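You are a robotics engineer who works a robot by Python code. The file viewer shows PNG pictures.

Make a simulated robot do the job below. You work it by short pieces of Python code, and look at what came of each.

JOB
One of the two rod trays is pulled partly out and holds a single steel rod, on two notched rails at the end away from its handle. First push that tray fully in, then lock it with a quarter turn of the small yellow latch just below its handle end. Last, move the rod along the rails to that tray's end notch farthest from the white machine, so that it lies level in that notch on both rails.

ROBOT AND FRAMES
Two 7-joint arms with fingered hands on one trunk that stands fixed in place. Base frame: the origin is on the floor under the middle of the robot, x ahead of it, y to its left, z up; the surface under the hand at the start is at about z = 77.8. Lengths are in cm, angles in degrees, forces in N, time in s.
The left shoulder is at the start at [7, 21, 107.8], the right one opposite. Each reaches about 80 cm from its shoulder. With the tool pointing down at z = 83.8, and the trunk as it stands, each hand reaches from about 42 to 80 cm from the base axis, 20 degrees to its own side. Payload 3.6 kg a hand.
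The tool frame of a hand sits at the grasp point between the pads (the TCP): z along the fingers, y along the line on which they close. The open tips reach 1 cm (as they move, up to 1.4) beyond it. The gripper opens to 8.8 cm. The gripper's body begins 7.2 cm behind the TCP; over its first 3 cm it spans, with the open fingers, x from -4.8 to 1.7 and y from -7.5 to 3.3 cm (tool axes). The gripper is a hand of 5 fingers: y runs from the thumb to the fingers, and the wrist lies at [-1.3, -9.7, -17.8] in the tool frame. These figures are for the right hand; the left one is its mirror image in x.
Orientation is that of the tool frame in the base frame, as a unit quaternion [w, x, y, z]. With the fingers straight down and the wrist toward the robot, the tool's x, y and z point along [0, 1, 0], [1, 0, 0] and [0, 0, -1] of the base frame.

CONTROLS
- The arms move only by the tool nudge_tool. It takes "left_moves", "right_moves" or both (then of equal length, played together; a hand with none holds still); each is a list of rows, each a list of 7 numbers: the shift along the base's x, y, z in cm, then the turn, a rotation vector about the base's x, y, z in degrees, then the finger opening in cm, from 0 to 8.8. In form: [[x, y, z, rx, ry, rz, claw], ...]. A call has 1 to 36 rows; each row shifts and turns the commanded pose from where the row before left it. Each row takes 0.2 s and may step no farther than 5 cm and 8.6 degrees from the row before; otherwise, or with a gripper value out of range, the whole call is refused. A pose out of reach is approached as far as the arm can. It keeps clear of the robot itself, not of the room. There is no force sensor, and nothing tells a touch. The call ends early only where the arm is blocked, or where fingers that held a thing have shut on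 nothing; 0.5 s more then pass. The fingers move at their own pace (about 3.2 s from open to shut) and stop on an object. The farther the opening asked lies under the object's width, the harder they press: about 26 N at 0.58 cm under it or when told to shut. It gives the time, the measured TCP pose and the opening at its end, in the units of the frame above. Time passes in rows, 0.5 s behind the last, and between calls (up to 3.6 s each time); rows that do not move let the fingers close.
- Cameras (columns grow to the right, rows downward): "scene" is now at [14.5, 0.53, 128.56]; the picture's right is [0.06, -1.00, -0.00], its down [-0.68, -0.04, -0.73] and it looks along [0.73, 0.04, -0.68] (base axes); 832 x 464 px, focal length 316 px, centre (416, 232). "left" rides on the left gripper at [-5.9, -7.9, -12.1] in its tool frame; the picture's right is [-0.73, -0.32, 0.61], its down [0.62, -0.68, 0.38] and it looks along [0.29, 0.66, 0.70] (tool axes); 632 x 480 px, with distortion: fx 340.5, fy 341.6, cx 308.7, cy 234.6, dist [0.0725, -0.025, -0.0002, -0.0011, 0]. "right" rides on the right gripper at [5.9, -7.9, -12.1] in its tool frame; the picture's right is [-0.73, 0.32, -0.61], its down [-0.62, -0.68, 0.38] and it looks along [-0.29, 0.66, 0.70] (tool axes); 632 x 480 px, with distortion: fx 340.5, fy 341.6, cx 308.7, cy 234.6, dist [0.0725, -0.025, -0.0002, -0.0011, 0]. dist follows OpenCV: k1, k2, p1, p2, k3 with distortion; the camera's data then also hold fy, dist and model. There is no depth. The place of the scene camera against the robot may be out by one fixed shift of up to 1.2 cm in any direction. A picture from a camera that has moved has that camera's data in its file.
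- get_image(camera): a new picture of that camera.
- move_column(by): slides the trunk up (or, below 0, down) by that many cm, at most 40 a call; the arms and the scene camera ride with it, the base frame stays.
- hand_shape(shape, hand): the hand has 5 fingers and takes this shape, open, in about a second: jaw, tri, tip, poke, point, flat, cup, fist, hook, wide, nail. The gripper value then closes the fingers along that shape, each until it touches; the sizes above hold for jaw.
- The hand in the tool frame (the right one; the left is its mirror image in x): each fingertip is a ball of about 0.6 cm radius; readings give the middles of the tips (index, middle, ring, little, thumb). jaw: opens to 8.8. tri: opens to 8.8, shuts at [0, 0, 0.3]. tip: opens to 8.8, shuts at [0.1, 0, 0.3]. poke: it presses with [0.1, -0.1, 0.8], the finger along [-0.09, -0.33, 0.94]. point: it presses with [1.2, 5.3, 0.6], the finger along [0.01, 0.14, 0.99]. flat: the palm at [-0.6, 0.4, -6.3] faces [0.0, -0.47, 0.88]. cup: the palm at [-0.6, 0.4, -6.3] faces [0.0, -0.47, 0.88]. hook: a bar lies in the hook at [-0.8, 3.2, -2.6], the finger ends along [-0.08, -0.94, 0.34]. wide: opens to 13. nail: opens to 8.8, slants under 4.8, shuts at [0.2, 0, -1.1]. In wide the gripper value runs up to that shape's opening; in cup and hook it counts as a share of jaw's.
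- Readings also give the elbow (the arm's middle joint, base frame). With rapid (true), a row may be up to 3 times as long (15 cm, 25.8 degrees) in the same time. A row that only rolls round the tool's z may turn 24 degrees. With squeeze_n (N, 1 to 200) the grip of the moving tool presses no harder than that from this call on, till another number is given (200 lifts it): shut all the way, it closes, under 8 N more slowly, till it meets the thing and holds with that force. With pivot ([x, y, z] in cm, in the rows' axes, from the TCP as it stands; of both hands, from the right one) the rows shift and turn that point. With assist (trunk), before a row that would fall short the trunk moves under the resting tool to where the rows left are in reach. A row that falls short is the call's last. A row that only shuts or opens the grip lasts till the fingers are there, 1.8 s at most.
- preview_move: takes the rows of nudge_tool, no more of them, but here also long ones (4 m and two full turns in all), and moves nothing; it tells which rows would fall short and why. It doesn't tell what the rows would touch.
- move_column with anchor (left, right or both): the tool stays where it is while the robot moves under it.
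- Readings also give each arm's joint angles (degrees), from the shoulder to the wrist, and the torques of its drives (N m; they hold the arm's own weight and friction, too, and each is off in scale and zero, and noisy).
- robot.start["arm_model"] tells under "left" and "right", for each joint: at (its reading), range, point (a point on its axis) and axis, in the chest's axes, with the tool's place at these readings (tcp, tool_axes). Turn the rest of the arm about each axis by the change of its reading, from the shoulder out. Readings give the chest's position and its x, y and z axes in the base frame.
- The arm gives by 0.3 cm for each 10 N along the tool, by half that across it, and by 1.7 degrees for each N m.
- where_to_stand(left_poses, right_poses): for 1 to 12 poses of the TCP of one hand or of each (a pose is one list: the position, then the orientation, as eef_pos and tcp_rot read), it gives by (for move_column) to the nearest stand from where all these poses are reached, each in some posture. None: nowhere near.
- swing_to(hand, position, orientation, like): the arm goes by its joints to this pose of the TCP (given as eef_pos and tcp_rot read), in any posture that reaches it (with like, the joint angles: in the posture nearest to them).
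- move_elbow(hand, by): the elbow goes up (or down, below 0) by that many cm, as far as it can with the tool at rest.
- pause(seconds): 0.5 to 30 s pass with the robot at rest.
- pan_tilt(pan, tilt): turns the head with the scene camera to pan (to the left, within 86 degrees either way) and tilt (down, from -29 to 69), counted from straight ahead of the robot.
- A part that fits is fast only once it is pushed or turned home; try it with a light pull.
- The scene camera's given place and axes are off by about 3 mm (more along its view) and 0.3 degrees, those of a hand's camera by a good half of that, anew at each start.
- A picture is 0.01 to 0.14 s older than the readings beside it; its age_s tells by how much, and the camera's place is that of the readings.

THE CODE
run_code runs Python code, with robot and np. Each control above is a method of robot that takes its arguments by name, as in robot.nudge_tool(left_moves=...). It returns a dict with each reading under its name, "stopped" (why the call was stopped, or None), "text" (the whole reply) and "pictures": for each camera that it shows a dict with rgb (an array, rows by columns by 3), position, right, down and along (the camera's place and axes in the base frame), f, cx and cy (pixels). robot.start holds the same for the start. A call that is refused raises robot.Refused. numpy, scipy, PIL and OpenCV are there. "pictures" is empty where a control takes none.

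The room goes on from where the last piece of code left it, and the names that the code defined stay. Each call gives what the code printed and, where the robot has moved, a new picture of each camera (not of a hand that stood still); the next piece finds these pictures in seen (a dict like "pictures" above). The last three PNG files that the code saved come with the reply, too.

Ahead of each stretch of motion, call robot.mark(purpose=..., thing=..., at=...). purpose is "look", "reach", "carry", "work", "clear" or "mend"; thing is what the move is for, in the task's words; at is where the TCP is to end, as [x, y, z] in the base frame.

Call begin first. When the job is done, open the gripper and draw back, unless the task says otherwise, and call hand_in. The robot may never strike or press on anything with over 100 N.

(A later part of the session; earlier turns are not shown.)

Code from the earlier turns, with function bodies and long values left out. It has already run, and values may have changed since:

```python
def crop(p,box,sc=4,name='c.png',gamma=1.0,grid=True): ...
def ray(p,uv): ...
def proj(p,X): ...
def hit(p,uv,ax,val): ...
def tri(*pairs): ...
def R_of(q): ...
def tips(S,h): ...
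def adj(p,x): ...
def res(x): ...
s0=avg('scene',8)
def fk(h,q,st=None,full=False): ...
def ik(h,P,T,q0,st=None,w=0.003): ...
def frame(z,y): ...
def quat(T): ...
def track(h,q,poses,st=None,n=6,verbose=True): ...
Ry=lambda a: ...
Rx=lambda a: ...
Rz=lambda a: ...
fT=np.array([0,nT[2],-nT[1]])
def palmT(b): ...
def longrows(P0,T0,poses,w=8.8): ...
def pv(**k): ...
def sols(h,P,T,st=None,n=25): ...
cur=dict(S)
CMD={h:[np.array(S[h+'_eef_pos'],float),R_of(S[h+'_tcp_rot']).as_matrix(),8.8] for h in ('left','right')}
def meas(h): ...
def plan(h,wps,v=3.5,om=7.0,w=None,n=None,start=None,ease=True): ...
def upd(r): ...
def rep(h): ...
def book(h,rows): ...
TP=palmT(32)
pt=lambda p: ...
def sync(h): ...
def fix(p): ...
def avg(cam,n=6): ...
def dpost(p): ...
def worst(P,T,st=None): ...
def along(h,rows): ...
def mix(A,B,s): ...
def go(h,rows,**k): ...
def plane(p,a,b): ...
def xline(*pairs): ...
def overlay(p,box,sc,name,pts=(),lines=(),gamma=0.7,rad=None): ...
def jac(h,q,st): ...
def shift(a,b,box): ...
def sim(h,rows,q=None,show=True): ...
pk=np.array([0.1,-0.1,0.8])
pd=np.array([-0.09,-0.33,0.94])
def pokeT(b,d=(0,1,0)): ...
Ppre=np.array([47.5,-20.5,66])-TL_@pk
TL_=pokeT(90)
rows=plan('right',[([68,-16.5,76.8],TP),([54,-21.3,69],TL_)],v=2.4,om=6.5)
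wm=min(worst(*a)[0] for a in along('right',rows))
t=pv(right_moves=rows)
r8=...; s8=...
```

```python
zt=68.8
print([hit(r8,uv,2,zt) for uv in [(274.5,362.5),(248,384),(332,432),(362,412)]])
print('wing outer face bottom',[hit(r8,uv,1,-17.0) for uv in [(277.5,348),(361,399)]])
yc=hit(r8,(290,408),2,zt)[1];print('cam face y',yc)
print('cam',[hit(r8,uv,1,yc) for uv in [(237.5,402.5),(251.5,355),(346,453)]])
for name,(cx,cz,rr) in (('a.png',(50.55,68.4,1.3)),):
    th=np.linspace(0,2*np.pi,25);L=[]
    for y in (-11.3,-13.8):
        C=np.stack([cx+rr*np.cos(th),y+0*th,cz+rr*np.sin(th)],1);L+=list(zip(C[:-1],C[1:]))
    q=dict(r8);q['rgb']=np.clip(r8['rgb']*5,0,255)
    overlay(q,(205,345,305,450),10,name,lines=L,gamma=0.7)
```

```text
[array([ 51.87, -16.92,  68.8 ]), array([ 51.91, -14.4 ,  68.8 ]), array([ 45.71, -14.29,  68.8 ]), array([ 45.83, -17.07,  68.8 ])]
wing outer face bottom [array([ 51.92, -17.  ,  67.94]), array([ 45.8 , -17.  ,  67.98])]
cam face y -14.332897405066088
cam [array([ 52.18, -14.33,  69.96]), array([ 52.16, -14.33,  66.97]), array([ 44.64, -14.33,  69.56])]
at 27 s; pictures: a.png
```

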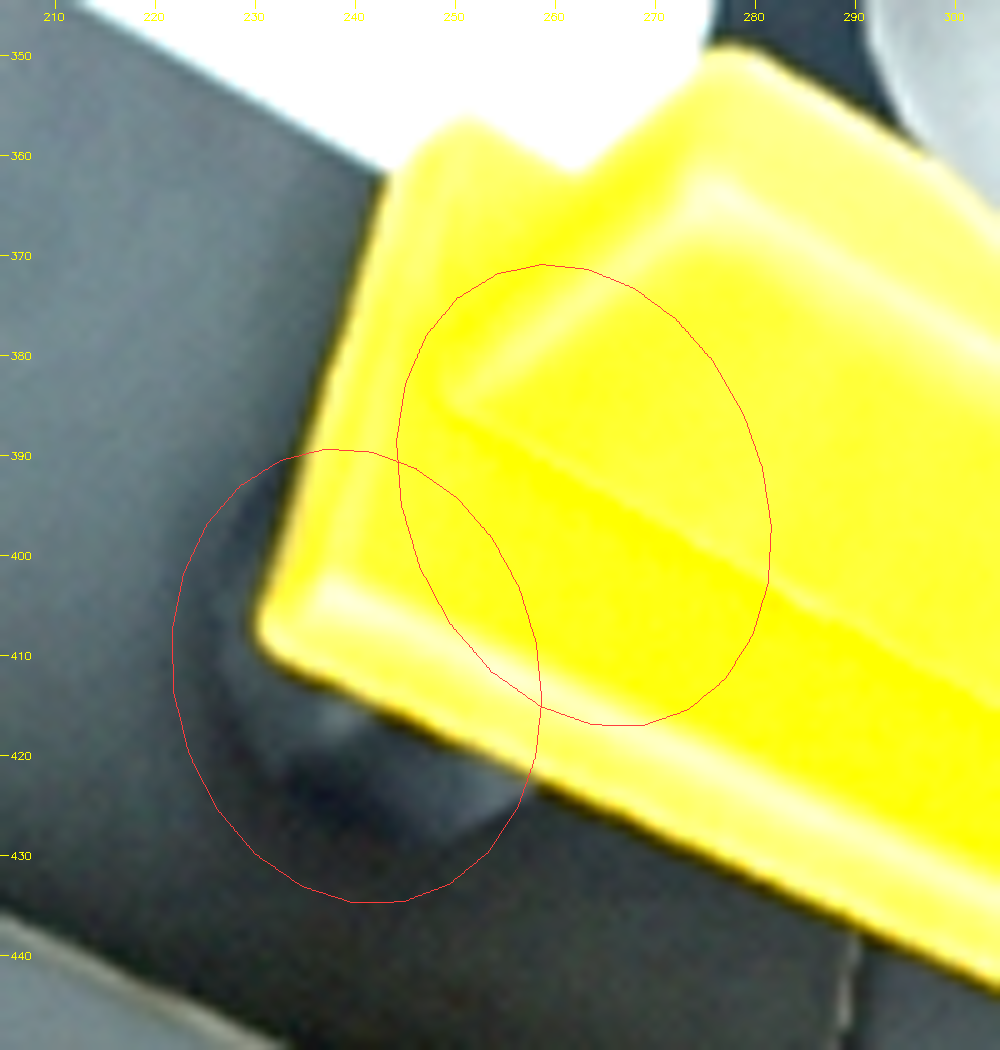

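```python
TK=Rx(11)@TL_
it=np.array([0.19,0.52,0.43])
def lat(th,r=3.7,off=1.0,y=-15.9):
    t=np.radians(th)
    return np.array([50.65-r*np.cos(t)-off*np.sin(t),y,68.4+r*np.sin(t)-off*np.cos(t)])-TK@it
rowsA=plan('right',[(np.array([48.3,-19.3,66.6])-TK@it,TK),(lat(0,off=1.8),TK)],v=1.6,om=4)
print(len(rowsA),pv(right_moves=rowsA));o=sim('right',rowsA)
if min(dpost(a[2][3]) for a in o)>10:
    robot.mark(purpose='reach',thing='the small yellow latch',at=lat(0,off=1.8).tolist())
    r=go('right',rowsA)
    print(tips(cur,'right')[0])
    s9=avg('scene',4);r9=avg('right',4)
    overlay(r9,(150,180,420,400),4,'a.png',pts=tips(cur,'right')[:1],rad=0.6,gamma=0.55)
    overlay(s8 if False else s9,(480,305,560,380),12,'b.png',pts=tips(cur,'right')[:1],rad=0.6,gamma=0.55)
```

```text
9 every row is in reach
[ 53.4 -21.3  68.8] [  81.   45. -125.   70.  -33.   42.  -96.] 0.0 elb [ 30. -41. 102.] wr [ 51. -35.  84.] post 13.1 worst 9.0
[ 52.2 -21.2  68.3] [  79.   47. -124.   72.  -32.   41.  -97.] 0.0 elb [ 29. -42. 102.] wr [ 50. -35.  83.] post 12.0 worst 8.0
[ 50.7 -20.9  67.8] [  77.   49. -122.   74.  -31.   40. -100.] 0.0 elb [ 28. -43. 101.] wr [ 48. -36.  82.] post 10.9 worst 7.0
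[ 49.5 -20.4  67.4] [  75.   51. -121.   76.  -29.   40. -103.] 0.0 elb [ 27. -43. 101.] wr [ 47. -36.  81.] post 10.0 worst 6.3
[ 48.5 -19.9  67.2] [  72.   51. -119.   77.  -27.   39. -105.] 0.0 elb [ 27. -43. 100.] wr [ 46. -36.  80.] post 9.3 worst 5.9
[ 47.7 -19.2  67.2] [  71.   52. -118.   79.  -27.   38. -106.] 0.0 elb [ 26. -44. 100.] wr [ 45. -35.  79.] post 9.0 worst 5.6
[ 47.2 -18.   67.2] [  72.   52. -119.   81.  -28.   36. -104.] 0.0 elb [ 26. -44. 100.] wr [ 45. -34.  79.] post 9.1 worst 5.5
[ 46.8 -16.8  67.2] [  72.   51. -120.   83.  -28.   34. -103.] 0.0 elb [ 27. -43. 100.] wr [ 45. -33.  79.] post 9.4 worst 5.7
[ 46.7 -16.2  67.2] [  73.   51. -120.   84.  -28.   33. -102.] 0.0 elb [ 27. -43. 100.] wr [ 44. -32.  79.] post 9.7 worst 5.8
at 27 s; pictures: scene
```

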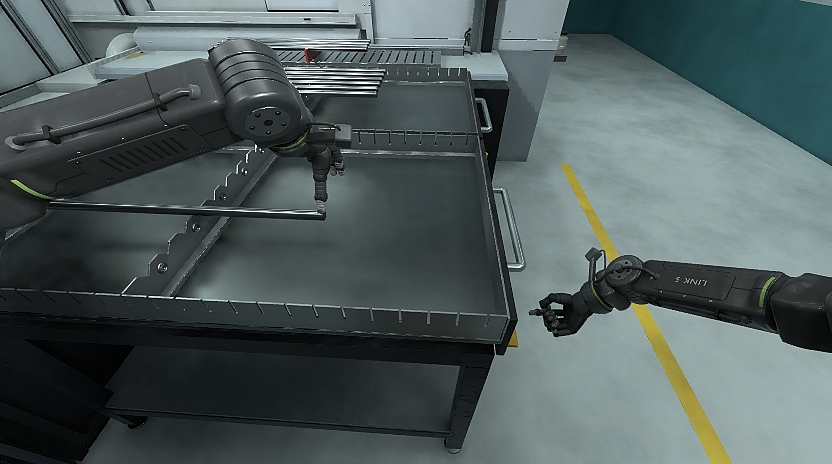

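```python
TK=Rz(8)@Rx(10)@TL_
rowsA=plan('right',[(np.array([48.3,-19.3,66.6])-TK@it,TK),(lat(0,off=1.8),TK)],v=1.6,om=4)
t=pv(right_moves=rowsA);print(len(rowsA),t);o=sim('right',rowsA)
if min(dpost(a[2][3]) for a in o)>9.8 and t.startswith('every'):
    robot.mark(purpose='reach',thing='the small yellow latch',at=lat(0,off=1.8).tolist())
    r=go('right',rowsA)
    print(tips(cur,'right')[0])
    s9=avg('scene',4);r9=avg('right',4)
    overlay(r9,(150,180,420,400),4,'a.png',pts=tips(cur,'right')[:1],rad=0.6,gamma=0.55)
    overlay(s9,(480,305,560,380),12,'b.png',pts=tips(cur,'right')[:1],rad=0.6,gamma=0.55)
```

```text
9 every row is in reach
[ 53.4 -21.3  68.8] [  81.   45. -125.   70.  -33.   43.  -96.] 0.0 elb [ 30. -41. 102.] wr [ 51. -35.  84.] post 13.2 worst 9.1
[ 52.2 -21.2  68.3] [  79.   46. -124.   71.  -32.   43.  -99.] 0.0 elb [ 29. -42. 102.] wr [ 50. -35.  83.] post 12.5 worst 8.5
[ 50.7 -20.9  67.8] [  77.   48. -122.   72.  -31.   44. -102.] 0.0 elb [ 29. -42. 101.] wr [ 49. -36.  82.] post 11.7 worst 7.9
[ 49.5 -20.5  67.4] [  75.   48. -121.   72.  -30.   45. -106.] 0.0 elb [ 28. -42. 101.] wr [ 49. -36.  81.] post 11.2 worst 7.5
[ 48.5 -19.9  67.2] [  73.   48. -119.   72.  -29.   47. -109.] 0.0 elb [ 28. -42. 100.] wr [ 48. -36.  80.] post 11.0 worst 7.5
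[ 47.8 -19.2  67.2] [  72.   49. -119.   73.  -28.   46. -110.] 0.0 elb [ 28. -42. 100.] wr [ 48. -35.  80.] post 10.8 worst 7.3
[ 47.2 -18.   67.2] [  73.   49. -119.   76.  -29.   44. -108.] 0.0 elb [ 28. -42. 100.] wr [ 47. -34.  80.] post 10.9 worst 7.2
[ 46.9 -16.8  67.2] [  73.   48. -120.   78.  -30.   42. -107.] 0.0 elb [ 28. -42. 100.] wr [ 47. -33.  80.] post 11.2 worst 7.3
[ 46.8 -16.2  67.2] [  73.   48. -120.   79.  -30.   41. -106.] 0.0 elb [ 28. -42. 100.] wr [ 47. -32.  80.] post 11.4 worst 7.4
right t 29.5 stopped None pos [ 46.68 -16.32  67.24] err [-0.12 -0.07  0.05] rot err [-0.09  0.13  0.13] w 0.01
  q [72.6, 48.8, -118.9, 79.7, -31.7, 40.7, -105.0] tau [11.25, 1.63, 4.09, 0.27, 0.25, 0.1, 0.13] elbow [27.63, -42.36, 99.97] chest [0.22, -0.05, 107.81]
  post clearance 10.8
[ 46.86 -16.01  67.09]
at 30 s; pictures: scene, right, a.png, b.png
```

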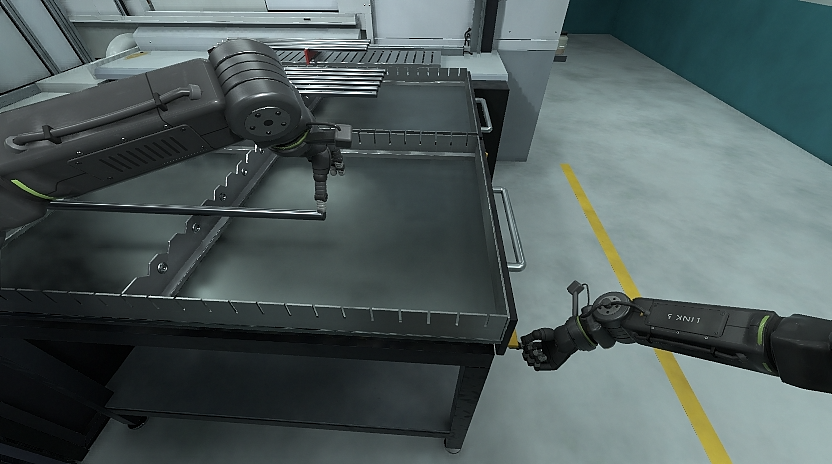

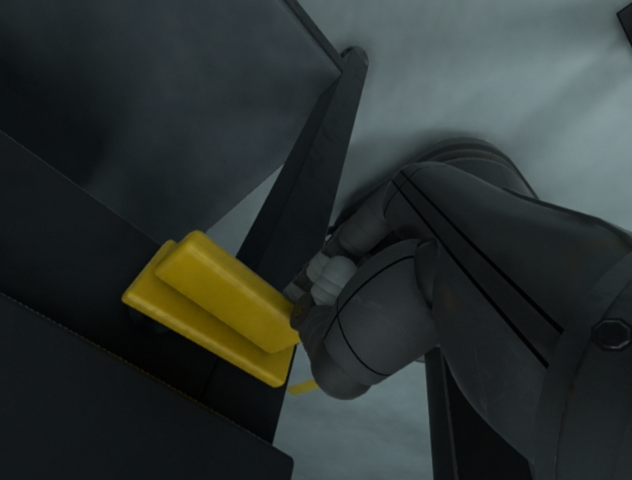

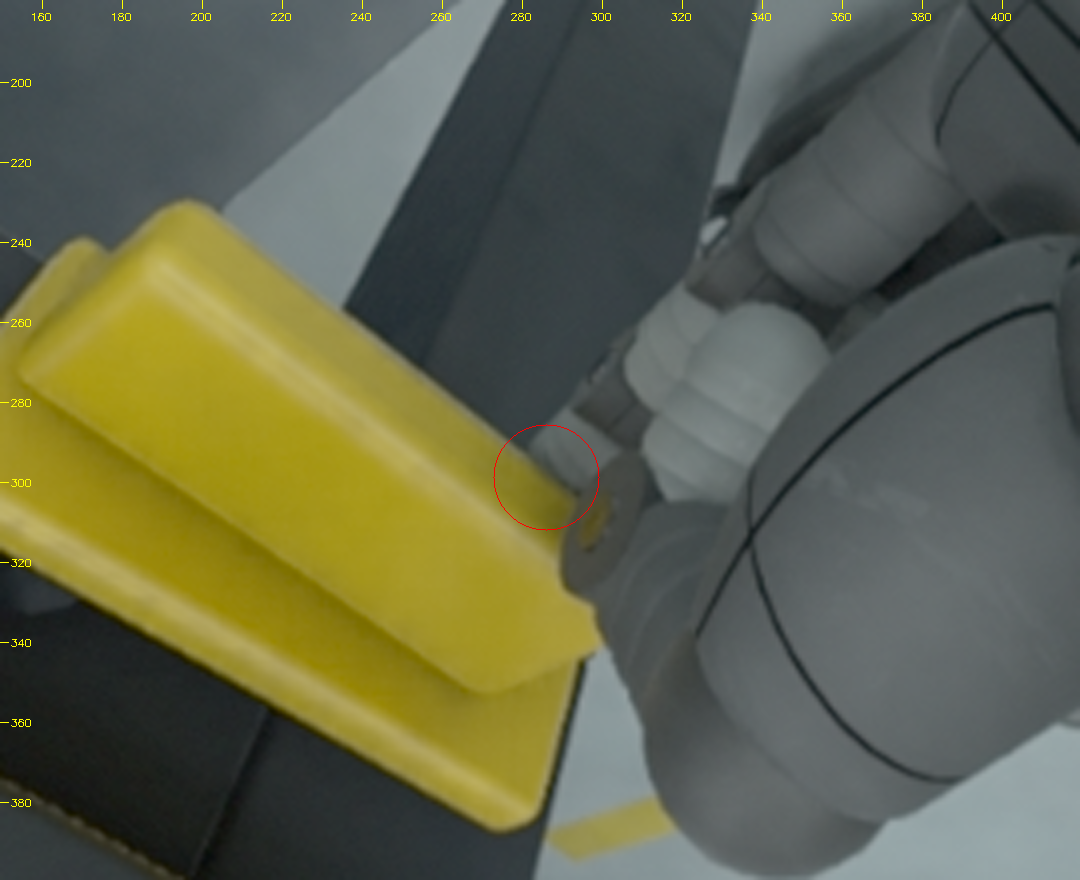

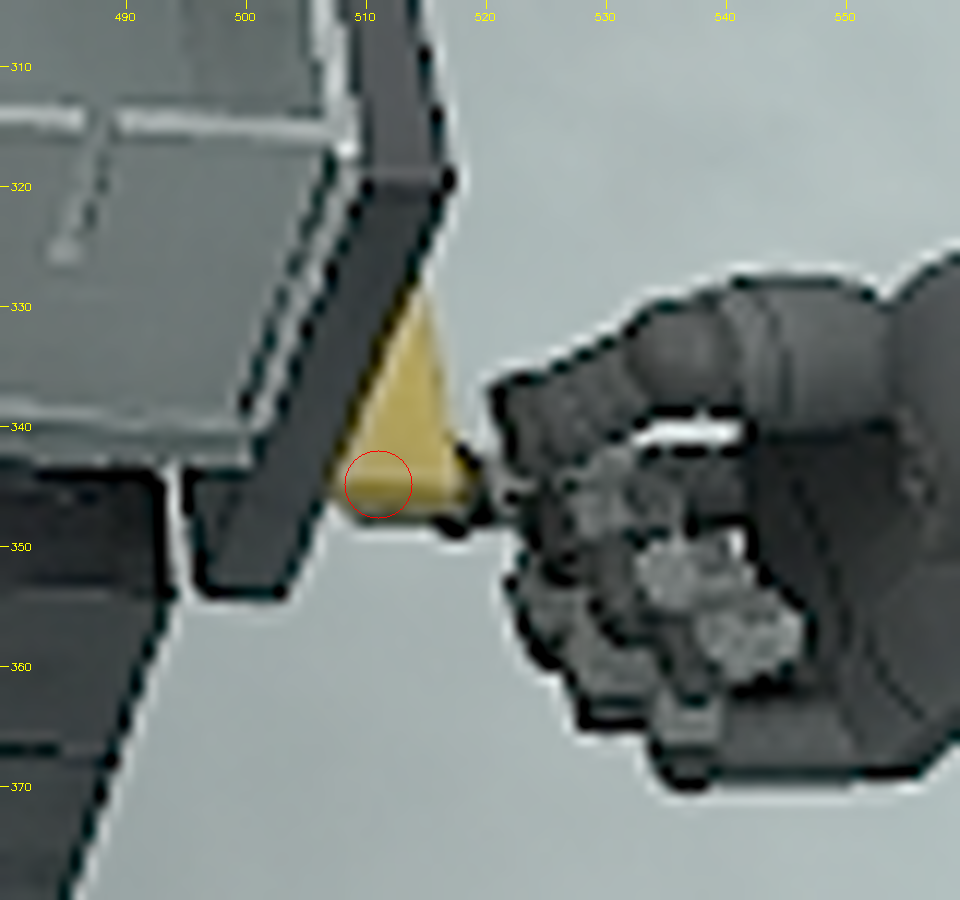

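```python
print('far outer',tri((r8,(274.5,362.5)),(r9,(188,243))),'near inner',tri((r8,(332,432)),(r9,(270,354))))
it=np.array(cur['right_fingertips'][0]);print(it)
def rows_to(h,pts,w=None):
    P=CMD[h][0].copy();out=[]
    for p in pts:
        out.append([*map(float,np.array(p)-P),0,0,0,CMD[h][2] if w is None else w]);P=np.array(p,float)
    return out
rows=rows_to('right',[lat(t,r=3.65) for t in (-1,4,10,17,25,33,41,49,57,64,70,75)])
robot.mark(purpose='work',thing='turn the yellow latch a quarter turn up',at=lat(75,r=3.65).tolist())
go('right',rows);print(cur['right_fingertips'][0],tips(cur,'right')[0])
def latlines(th):
    c=np.array([50.65,0,68.4]);R=Ry(th)
    def box(x0,x1,y0,y1,z0,z1):
        V={(i,j,k):c+R@np.array([(x0,x1)[i],(y0,y1)[j],(z0,z1)[k]]) for i in (0,1) for j in (0,1) for k in (0,1)}
        return [(V[a],V[b]) for a in V for b in V if a<b and sum(abs(np.array(a)-b))==1]
    return box(-4.85,1.25,-17,-14.35,-.4,.4)
s10=avg('scene',4);r10=avg('right',4)
overlay(r10,(150,130,420,400),4,'a.png',lines=latlines(75),gamma=0.55)
overlay(s10,(480,285,560,360),12,'b.png',lines=latlines(75),gamma=0.55)
```

```text
far outer (array([ 51.88, -16.96,  68.77]), [0.04, 0.04]) near inner (array([ 45.82, -14.42,  68.84]), [0.05, 0.05])
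[0.2  0.09 0.32]
right t 32.3 stopped None pos [ 48.22 -16.22  71.91] err [-0.34 -0.01  0.1 ] rot err [0.16 0.14 0.13] w 0.01
  q [81.2, 50.2, -121.8, 83.5, -32.0, 43.2, -99.9] tau [12.4, 0.6, 5.85, -0.84, 0.56, -0.17, 0.16] elbow [28.09, -42.85, 102.73] chest [0.3, -0.05, 107.74]
  post clearance 10.9
[0.28, -0.17, 0.25] [ 48.49 -15.93  72.03]
at 32 s; pictures: scene, right, a.png, b.png
```

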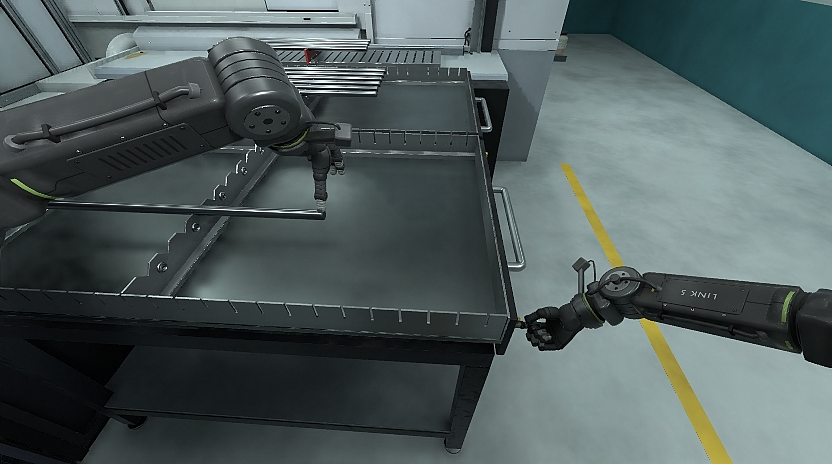

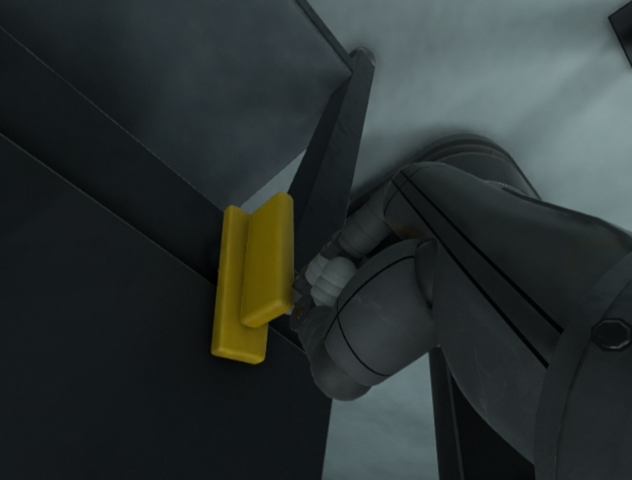

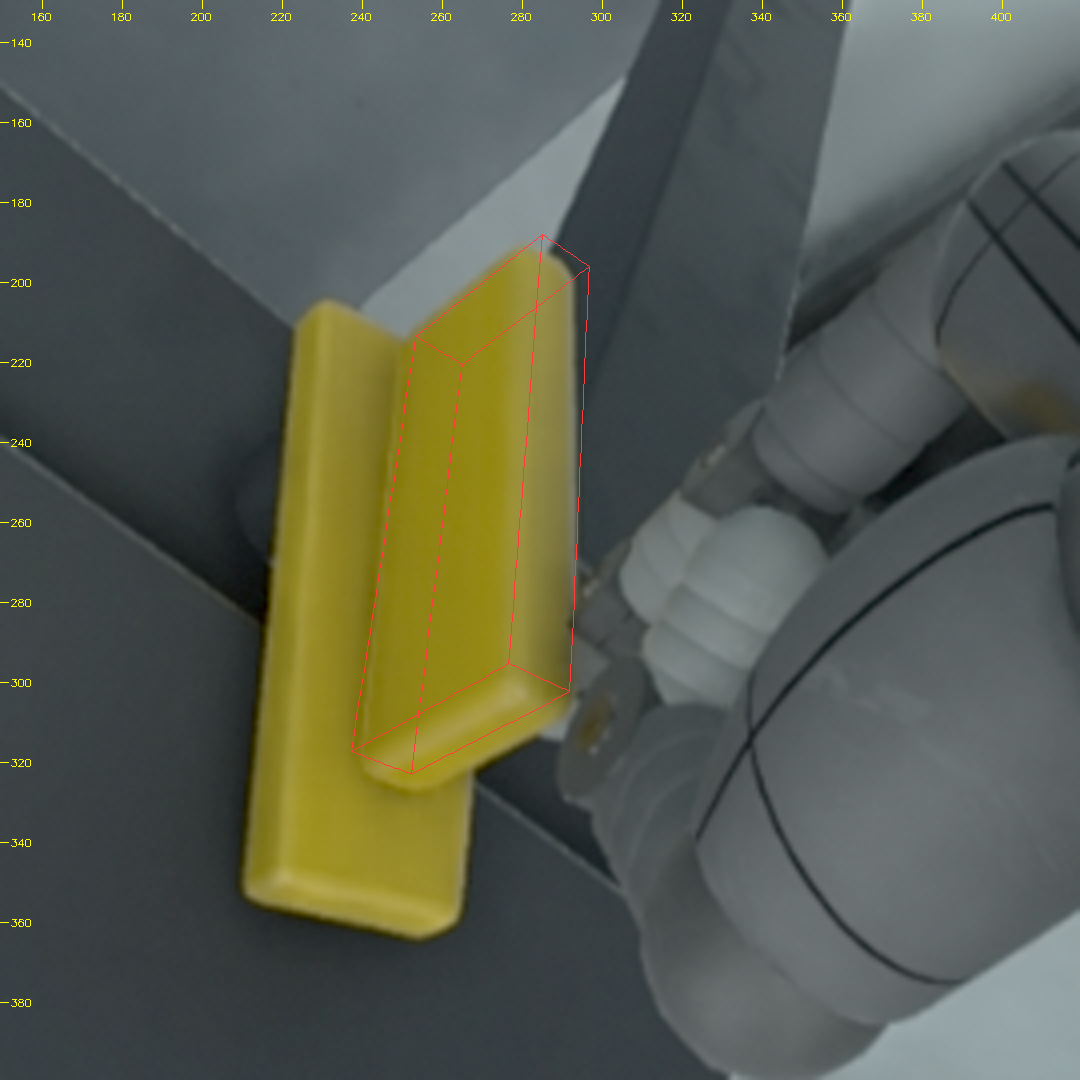

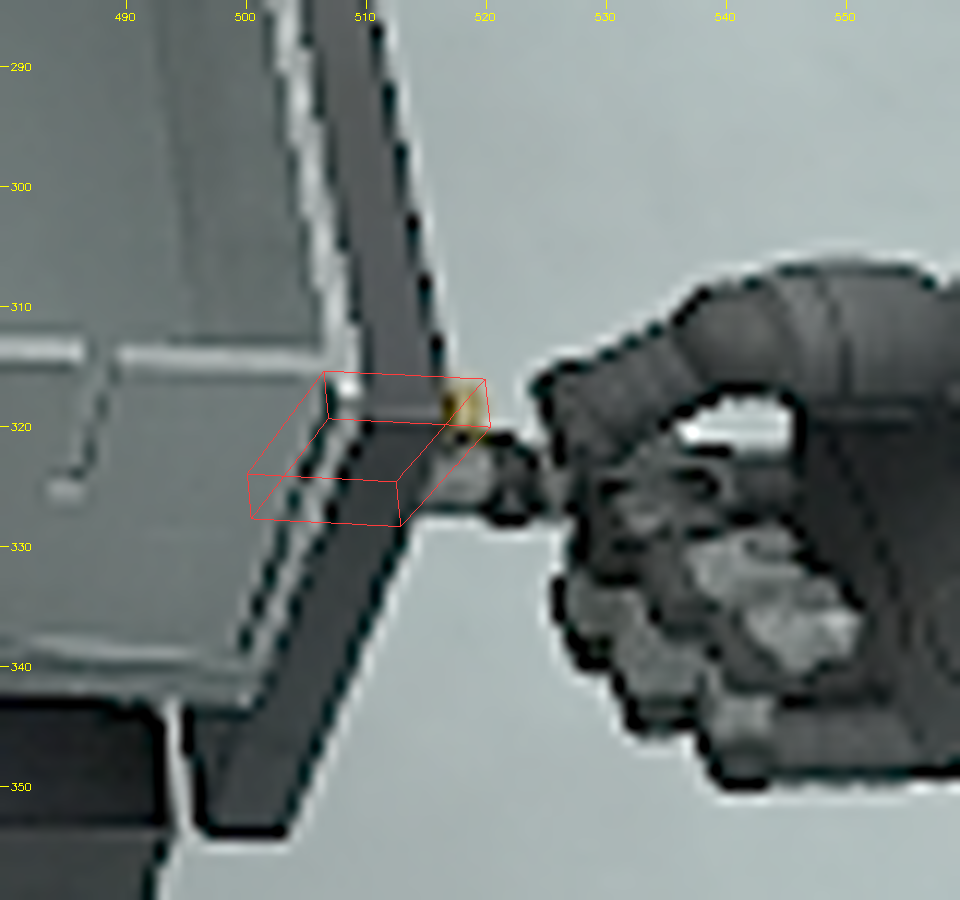

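```python
def ang(p,a,b,y):
    A=hit(p,a,1,y);B=hit(p,b,1,y);d=B-A;return round(float(np.degrees(np.arctan2(d[2],-d[0]))),1),A,B
print(ang(r10,(279.5,192),(278,300),-16.9))
rows=rows_to('right',[lat(t,r=3.6) for t in (79,84,88,91,93.5)])
robot.mark(purpose='work',thing='turn the yellow latch upright',at=lat(93.5,r=3.6).tolist())
go('right',rows);print(cur['right_fingertips'][0],tips(cur,'right')[0])
r11=avg('right',4)
overlay(r11,(150,130,420,400),4,'a.png',lines=latlines(90),gamma=0.55)
```

```text
(71.0, array([ 51.49, -16.9 ,  67.74]), array([ 49.59, -16.9 ,  73.24]))
right t 33.6 stopped None pos [ 49.34 -16.21  72.3 ] err [-0.35  0.    0.1 ] rot err [0.16 0.14 0.13] w 0.01
  q [81.1, 49.0, -120.9, 80.9, -31.4, 45.0, -99.9] tau [12.13, 0.63, 5.29, -1.32, 0.44, -0.31, 0.2] elbow [28.27, -42.44, 102.93] chest [0.26, -0.04, 107.75]
  post clearance 11.3
[0.26, 0.16, 0.31] [ 49.58 -15.92  72.08]
at 34 s; pictures: scene, right, a.png
```

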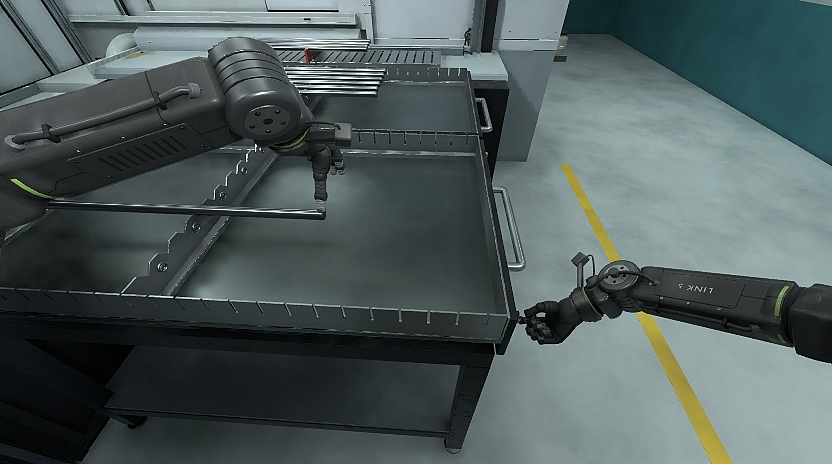

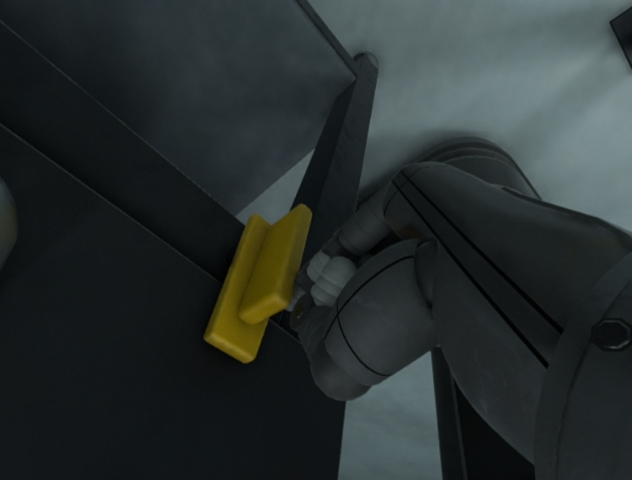

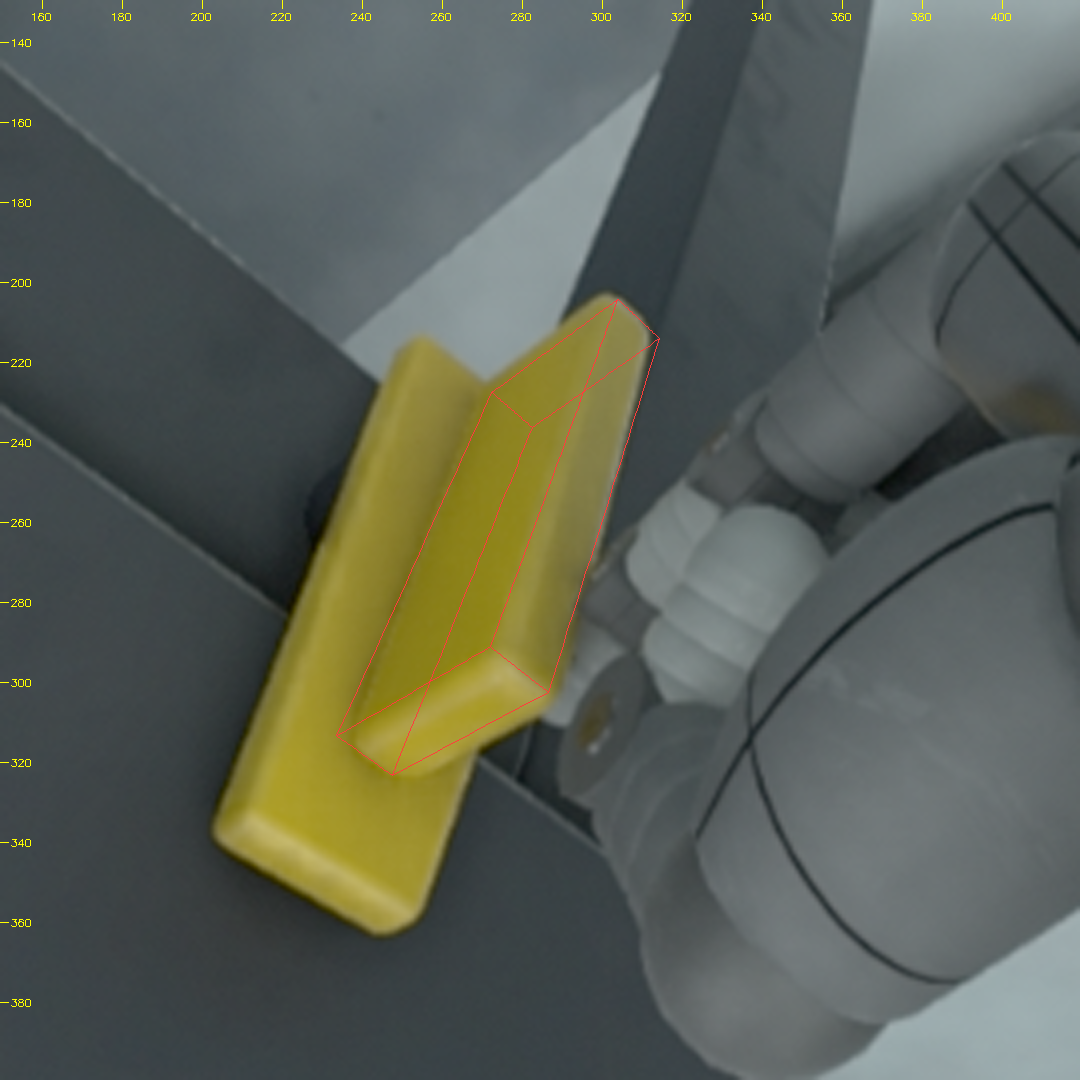

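```python
print(ang(r11,(301,203),(275,297),-16.9))
robot.mark(purpose='work',thing='press the yellow latch home',at=(CMD['right'][0]+[0.3,0,0]).tolist())
go('right',[[0.15,0,0,0,0,0,8.8]]*2);print(cur['right_fingertips'][0],tips(cur,'right')[0])
r12=avg('right',4)
overlay(r12,(150,130,420,400),4,'a.png',lines=latlines(90),gamma=0.55)
```

```text
(86.2, array([ 51.18, -16.9 ,  67.11]), array([ 50.78, -16.9 ,  73.31]))
right t 34.6 stopped None pos [ 49.69 -16.27  72.33] err [-0.3  -0.06  0.13] rot err [0.07 0.21 0.05] w 0.01
  q [80.9, 48.5, -120.6, 80.0, -31.3, 45.6, -100.0] tau [13.37, 0.5, 5.86, -1.79, 0.57, -0.88, 0.25] elbow [28.6, -42.36, 102.77] chest [0.15, -0.09, 107.65]
  post clearance 11.6
[0.26, 0.16, 0.31] [ 49.93 -15.98  72.11]
at 35 s; pictures: scene, a.png
```

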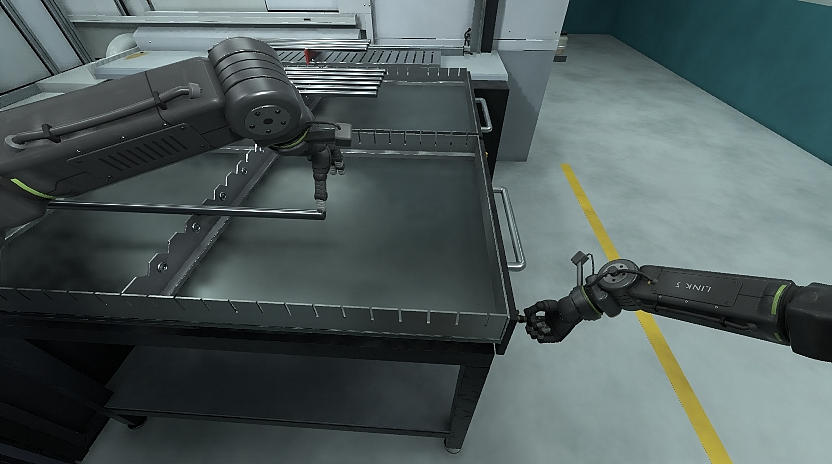

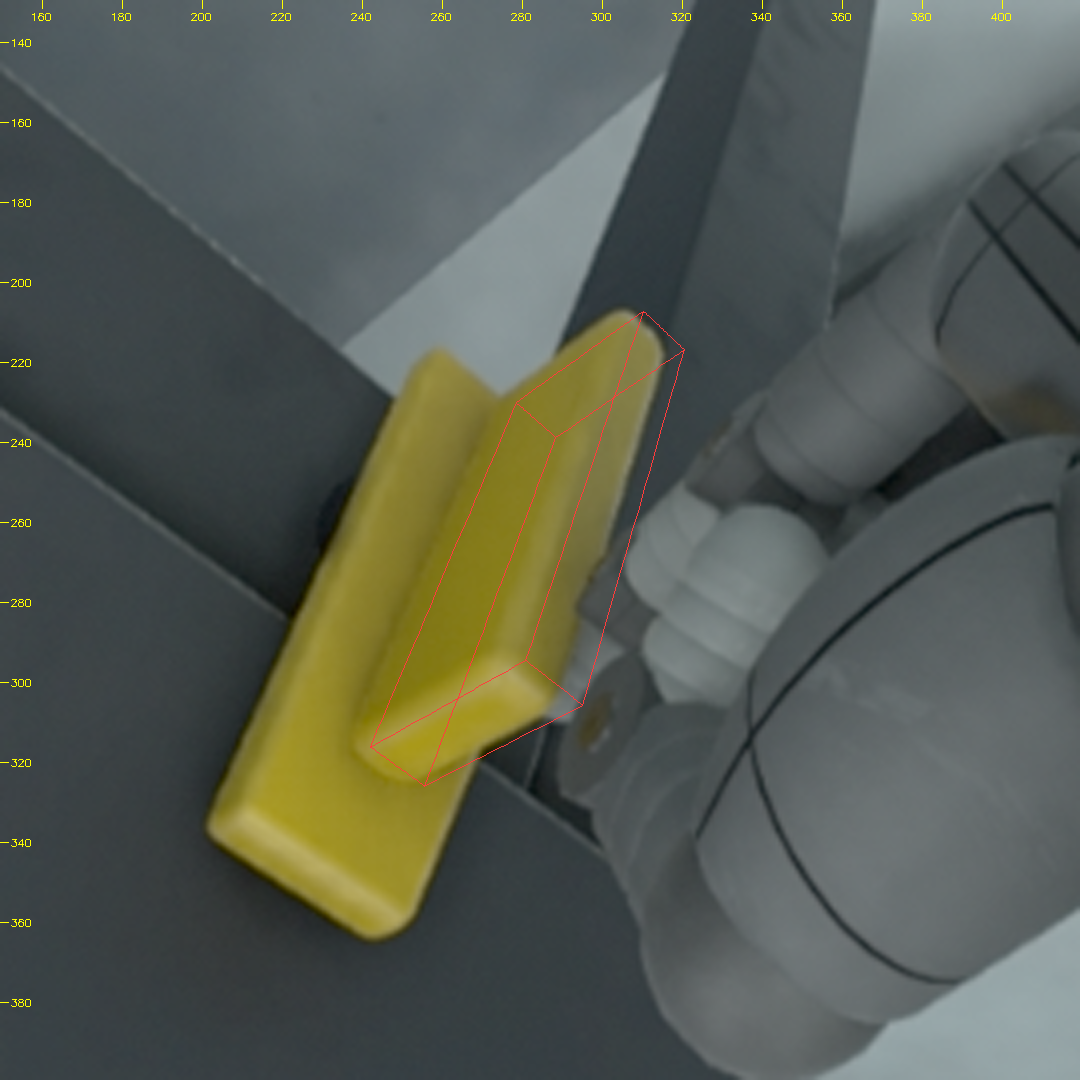

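```python
print(ang(r12,(305,207),(274.5,297),-16.9))
robot.mark(purpose='look',thing='the steel rod and the notched rails',at=CMD['left'][0].tolist())
upd(robot.pan_tilt(pan=55,tilt=33))
s11=avg('scene',8);l11=avg('left',4)
print(s11['position'])
crop(s11,(0,0,832,464),2,'a.png',0.6)
crop(l11,(0,0,632,480),2,'b.png',0.6)
```

```text
(89.4, array([ 51.29, -16.9 ,  67.33]), array([ 51.23, -16.9 ,  73.46]))
[  9.85   8.37 130.19]
at 36 s; pictures: scene, a.png, b.png
```

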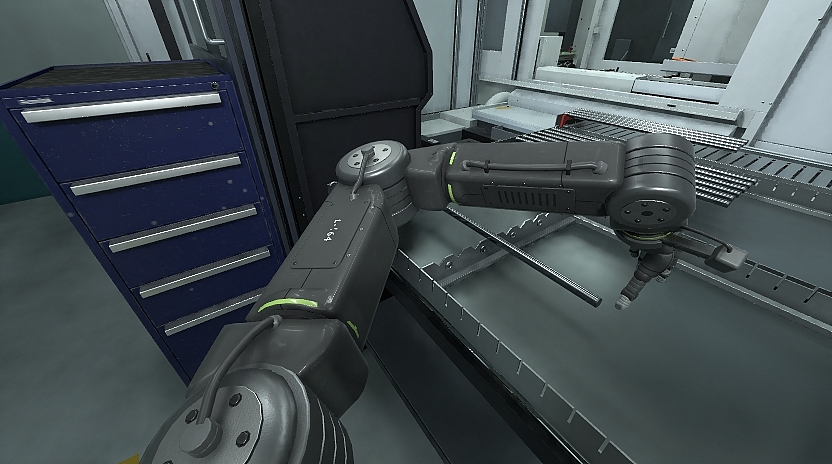

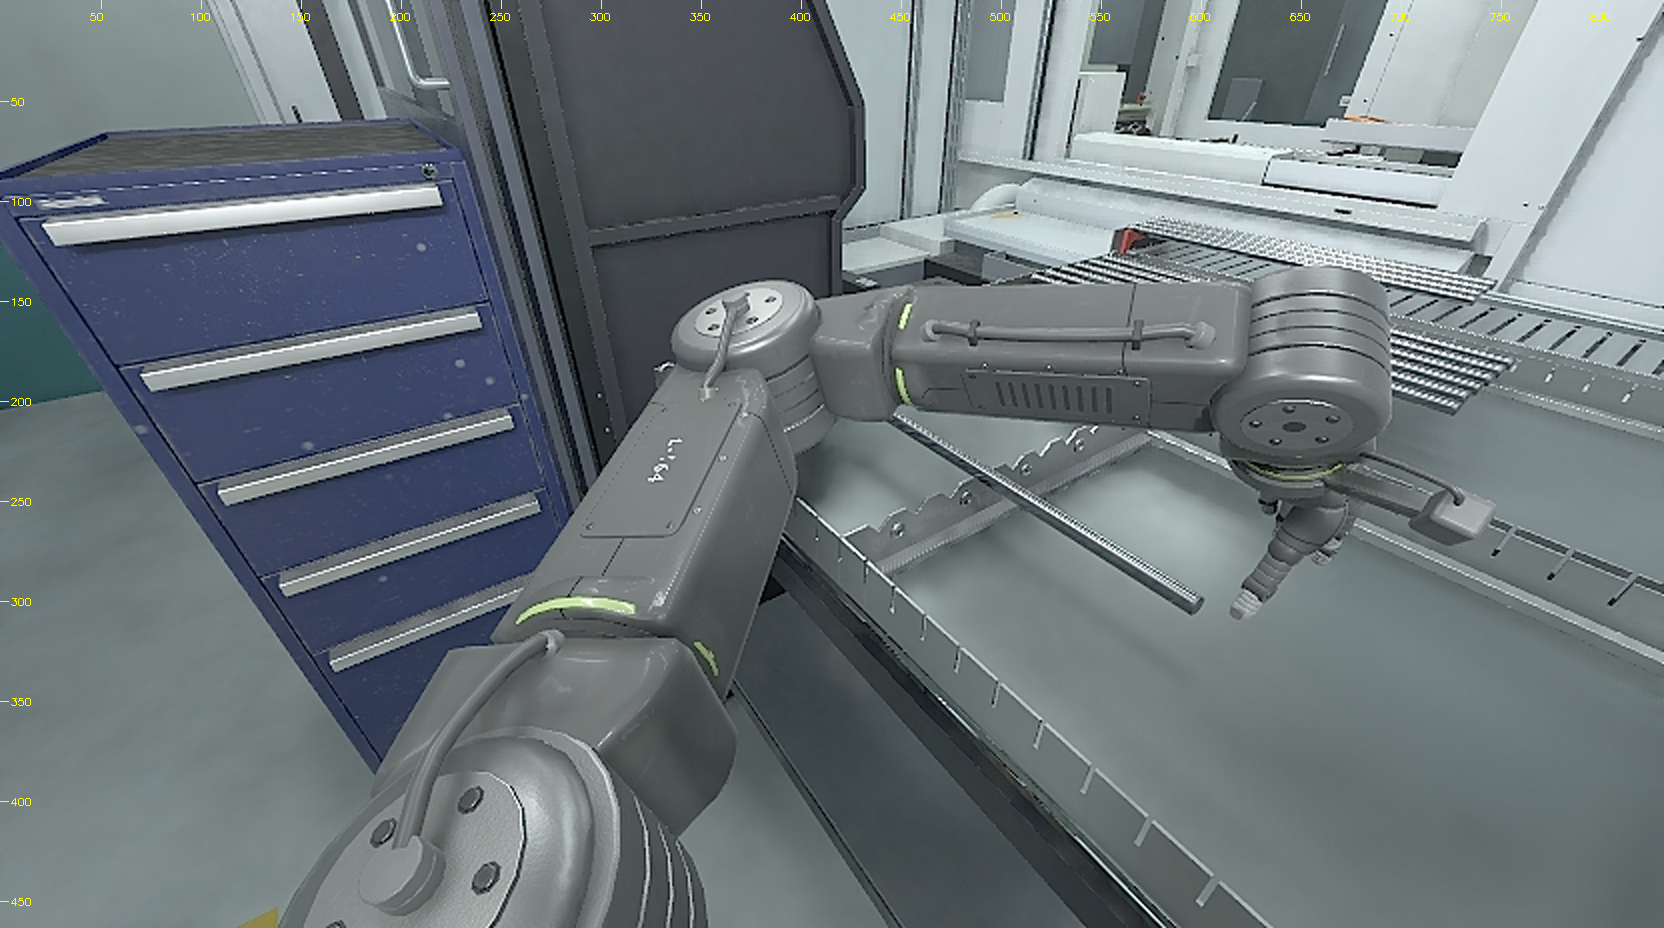

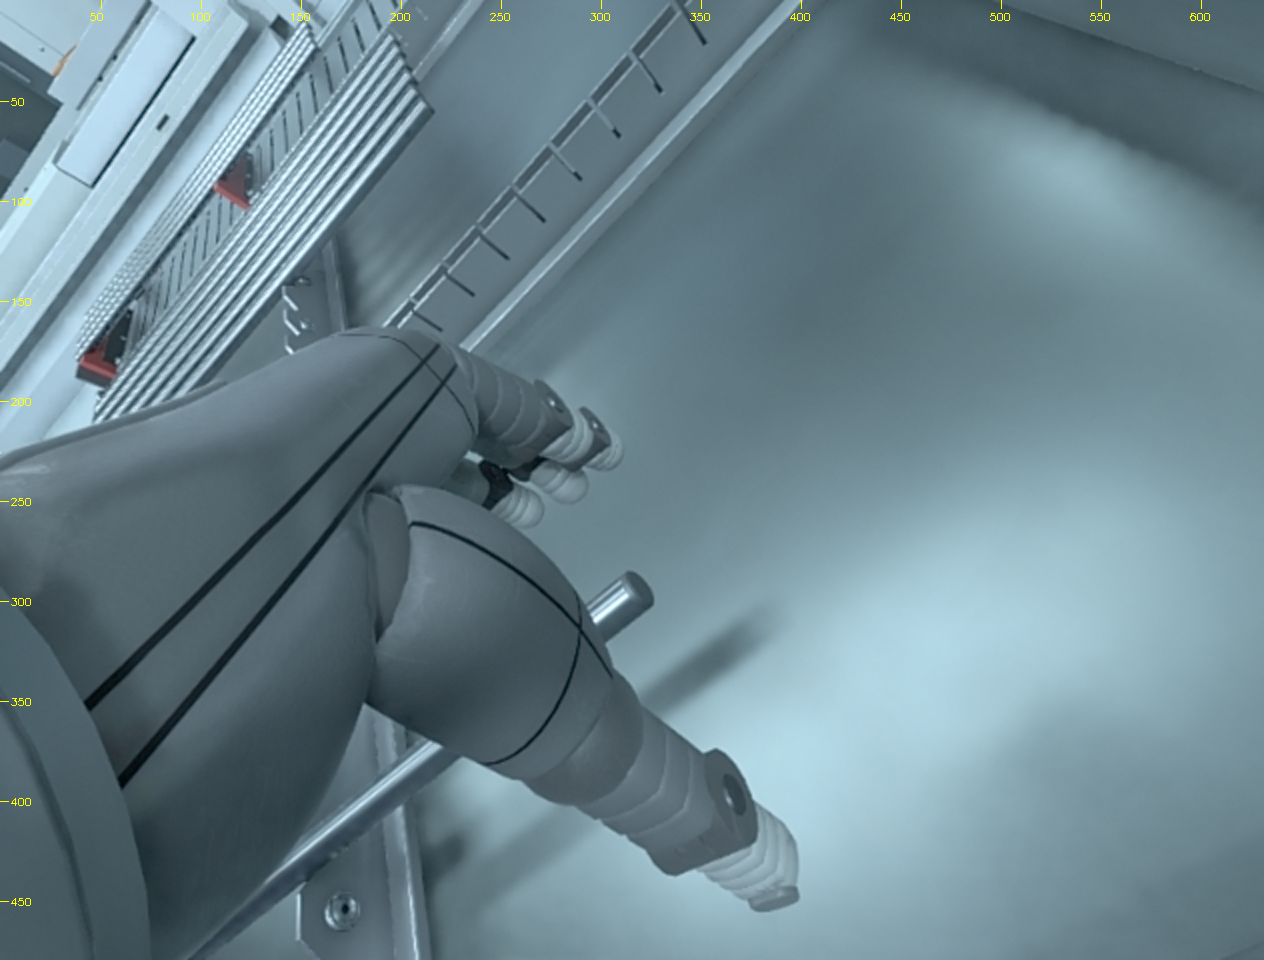

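```python
crop(s0,(0,165,150,300),8,'a.png',0.55)
crop(s0,(215,150,335,315),7,'b.png',0.55)
crop(s11,(395,195,575,305),8,'c.png',0.55)
print('end now',tri((s11,(599,303)),(l11,(320,293))), hit(l11,(320,293),2,85.37))
print('left end at start',hit(s0,(53,204.5),2,85.37),hit(s0,(416,217.5),2,85.37))
```

```text
end now (array([64.27, 24.19, 85.03]), [0.14, 0.14]) [64.12 24.19 85.37]
left end at start [64.31 84.8  85.37] [64.41  4.56 85.37]
at 36 s; pictures: a.png, b.png, c.png
```

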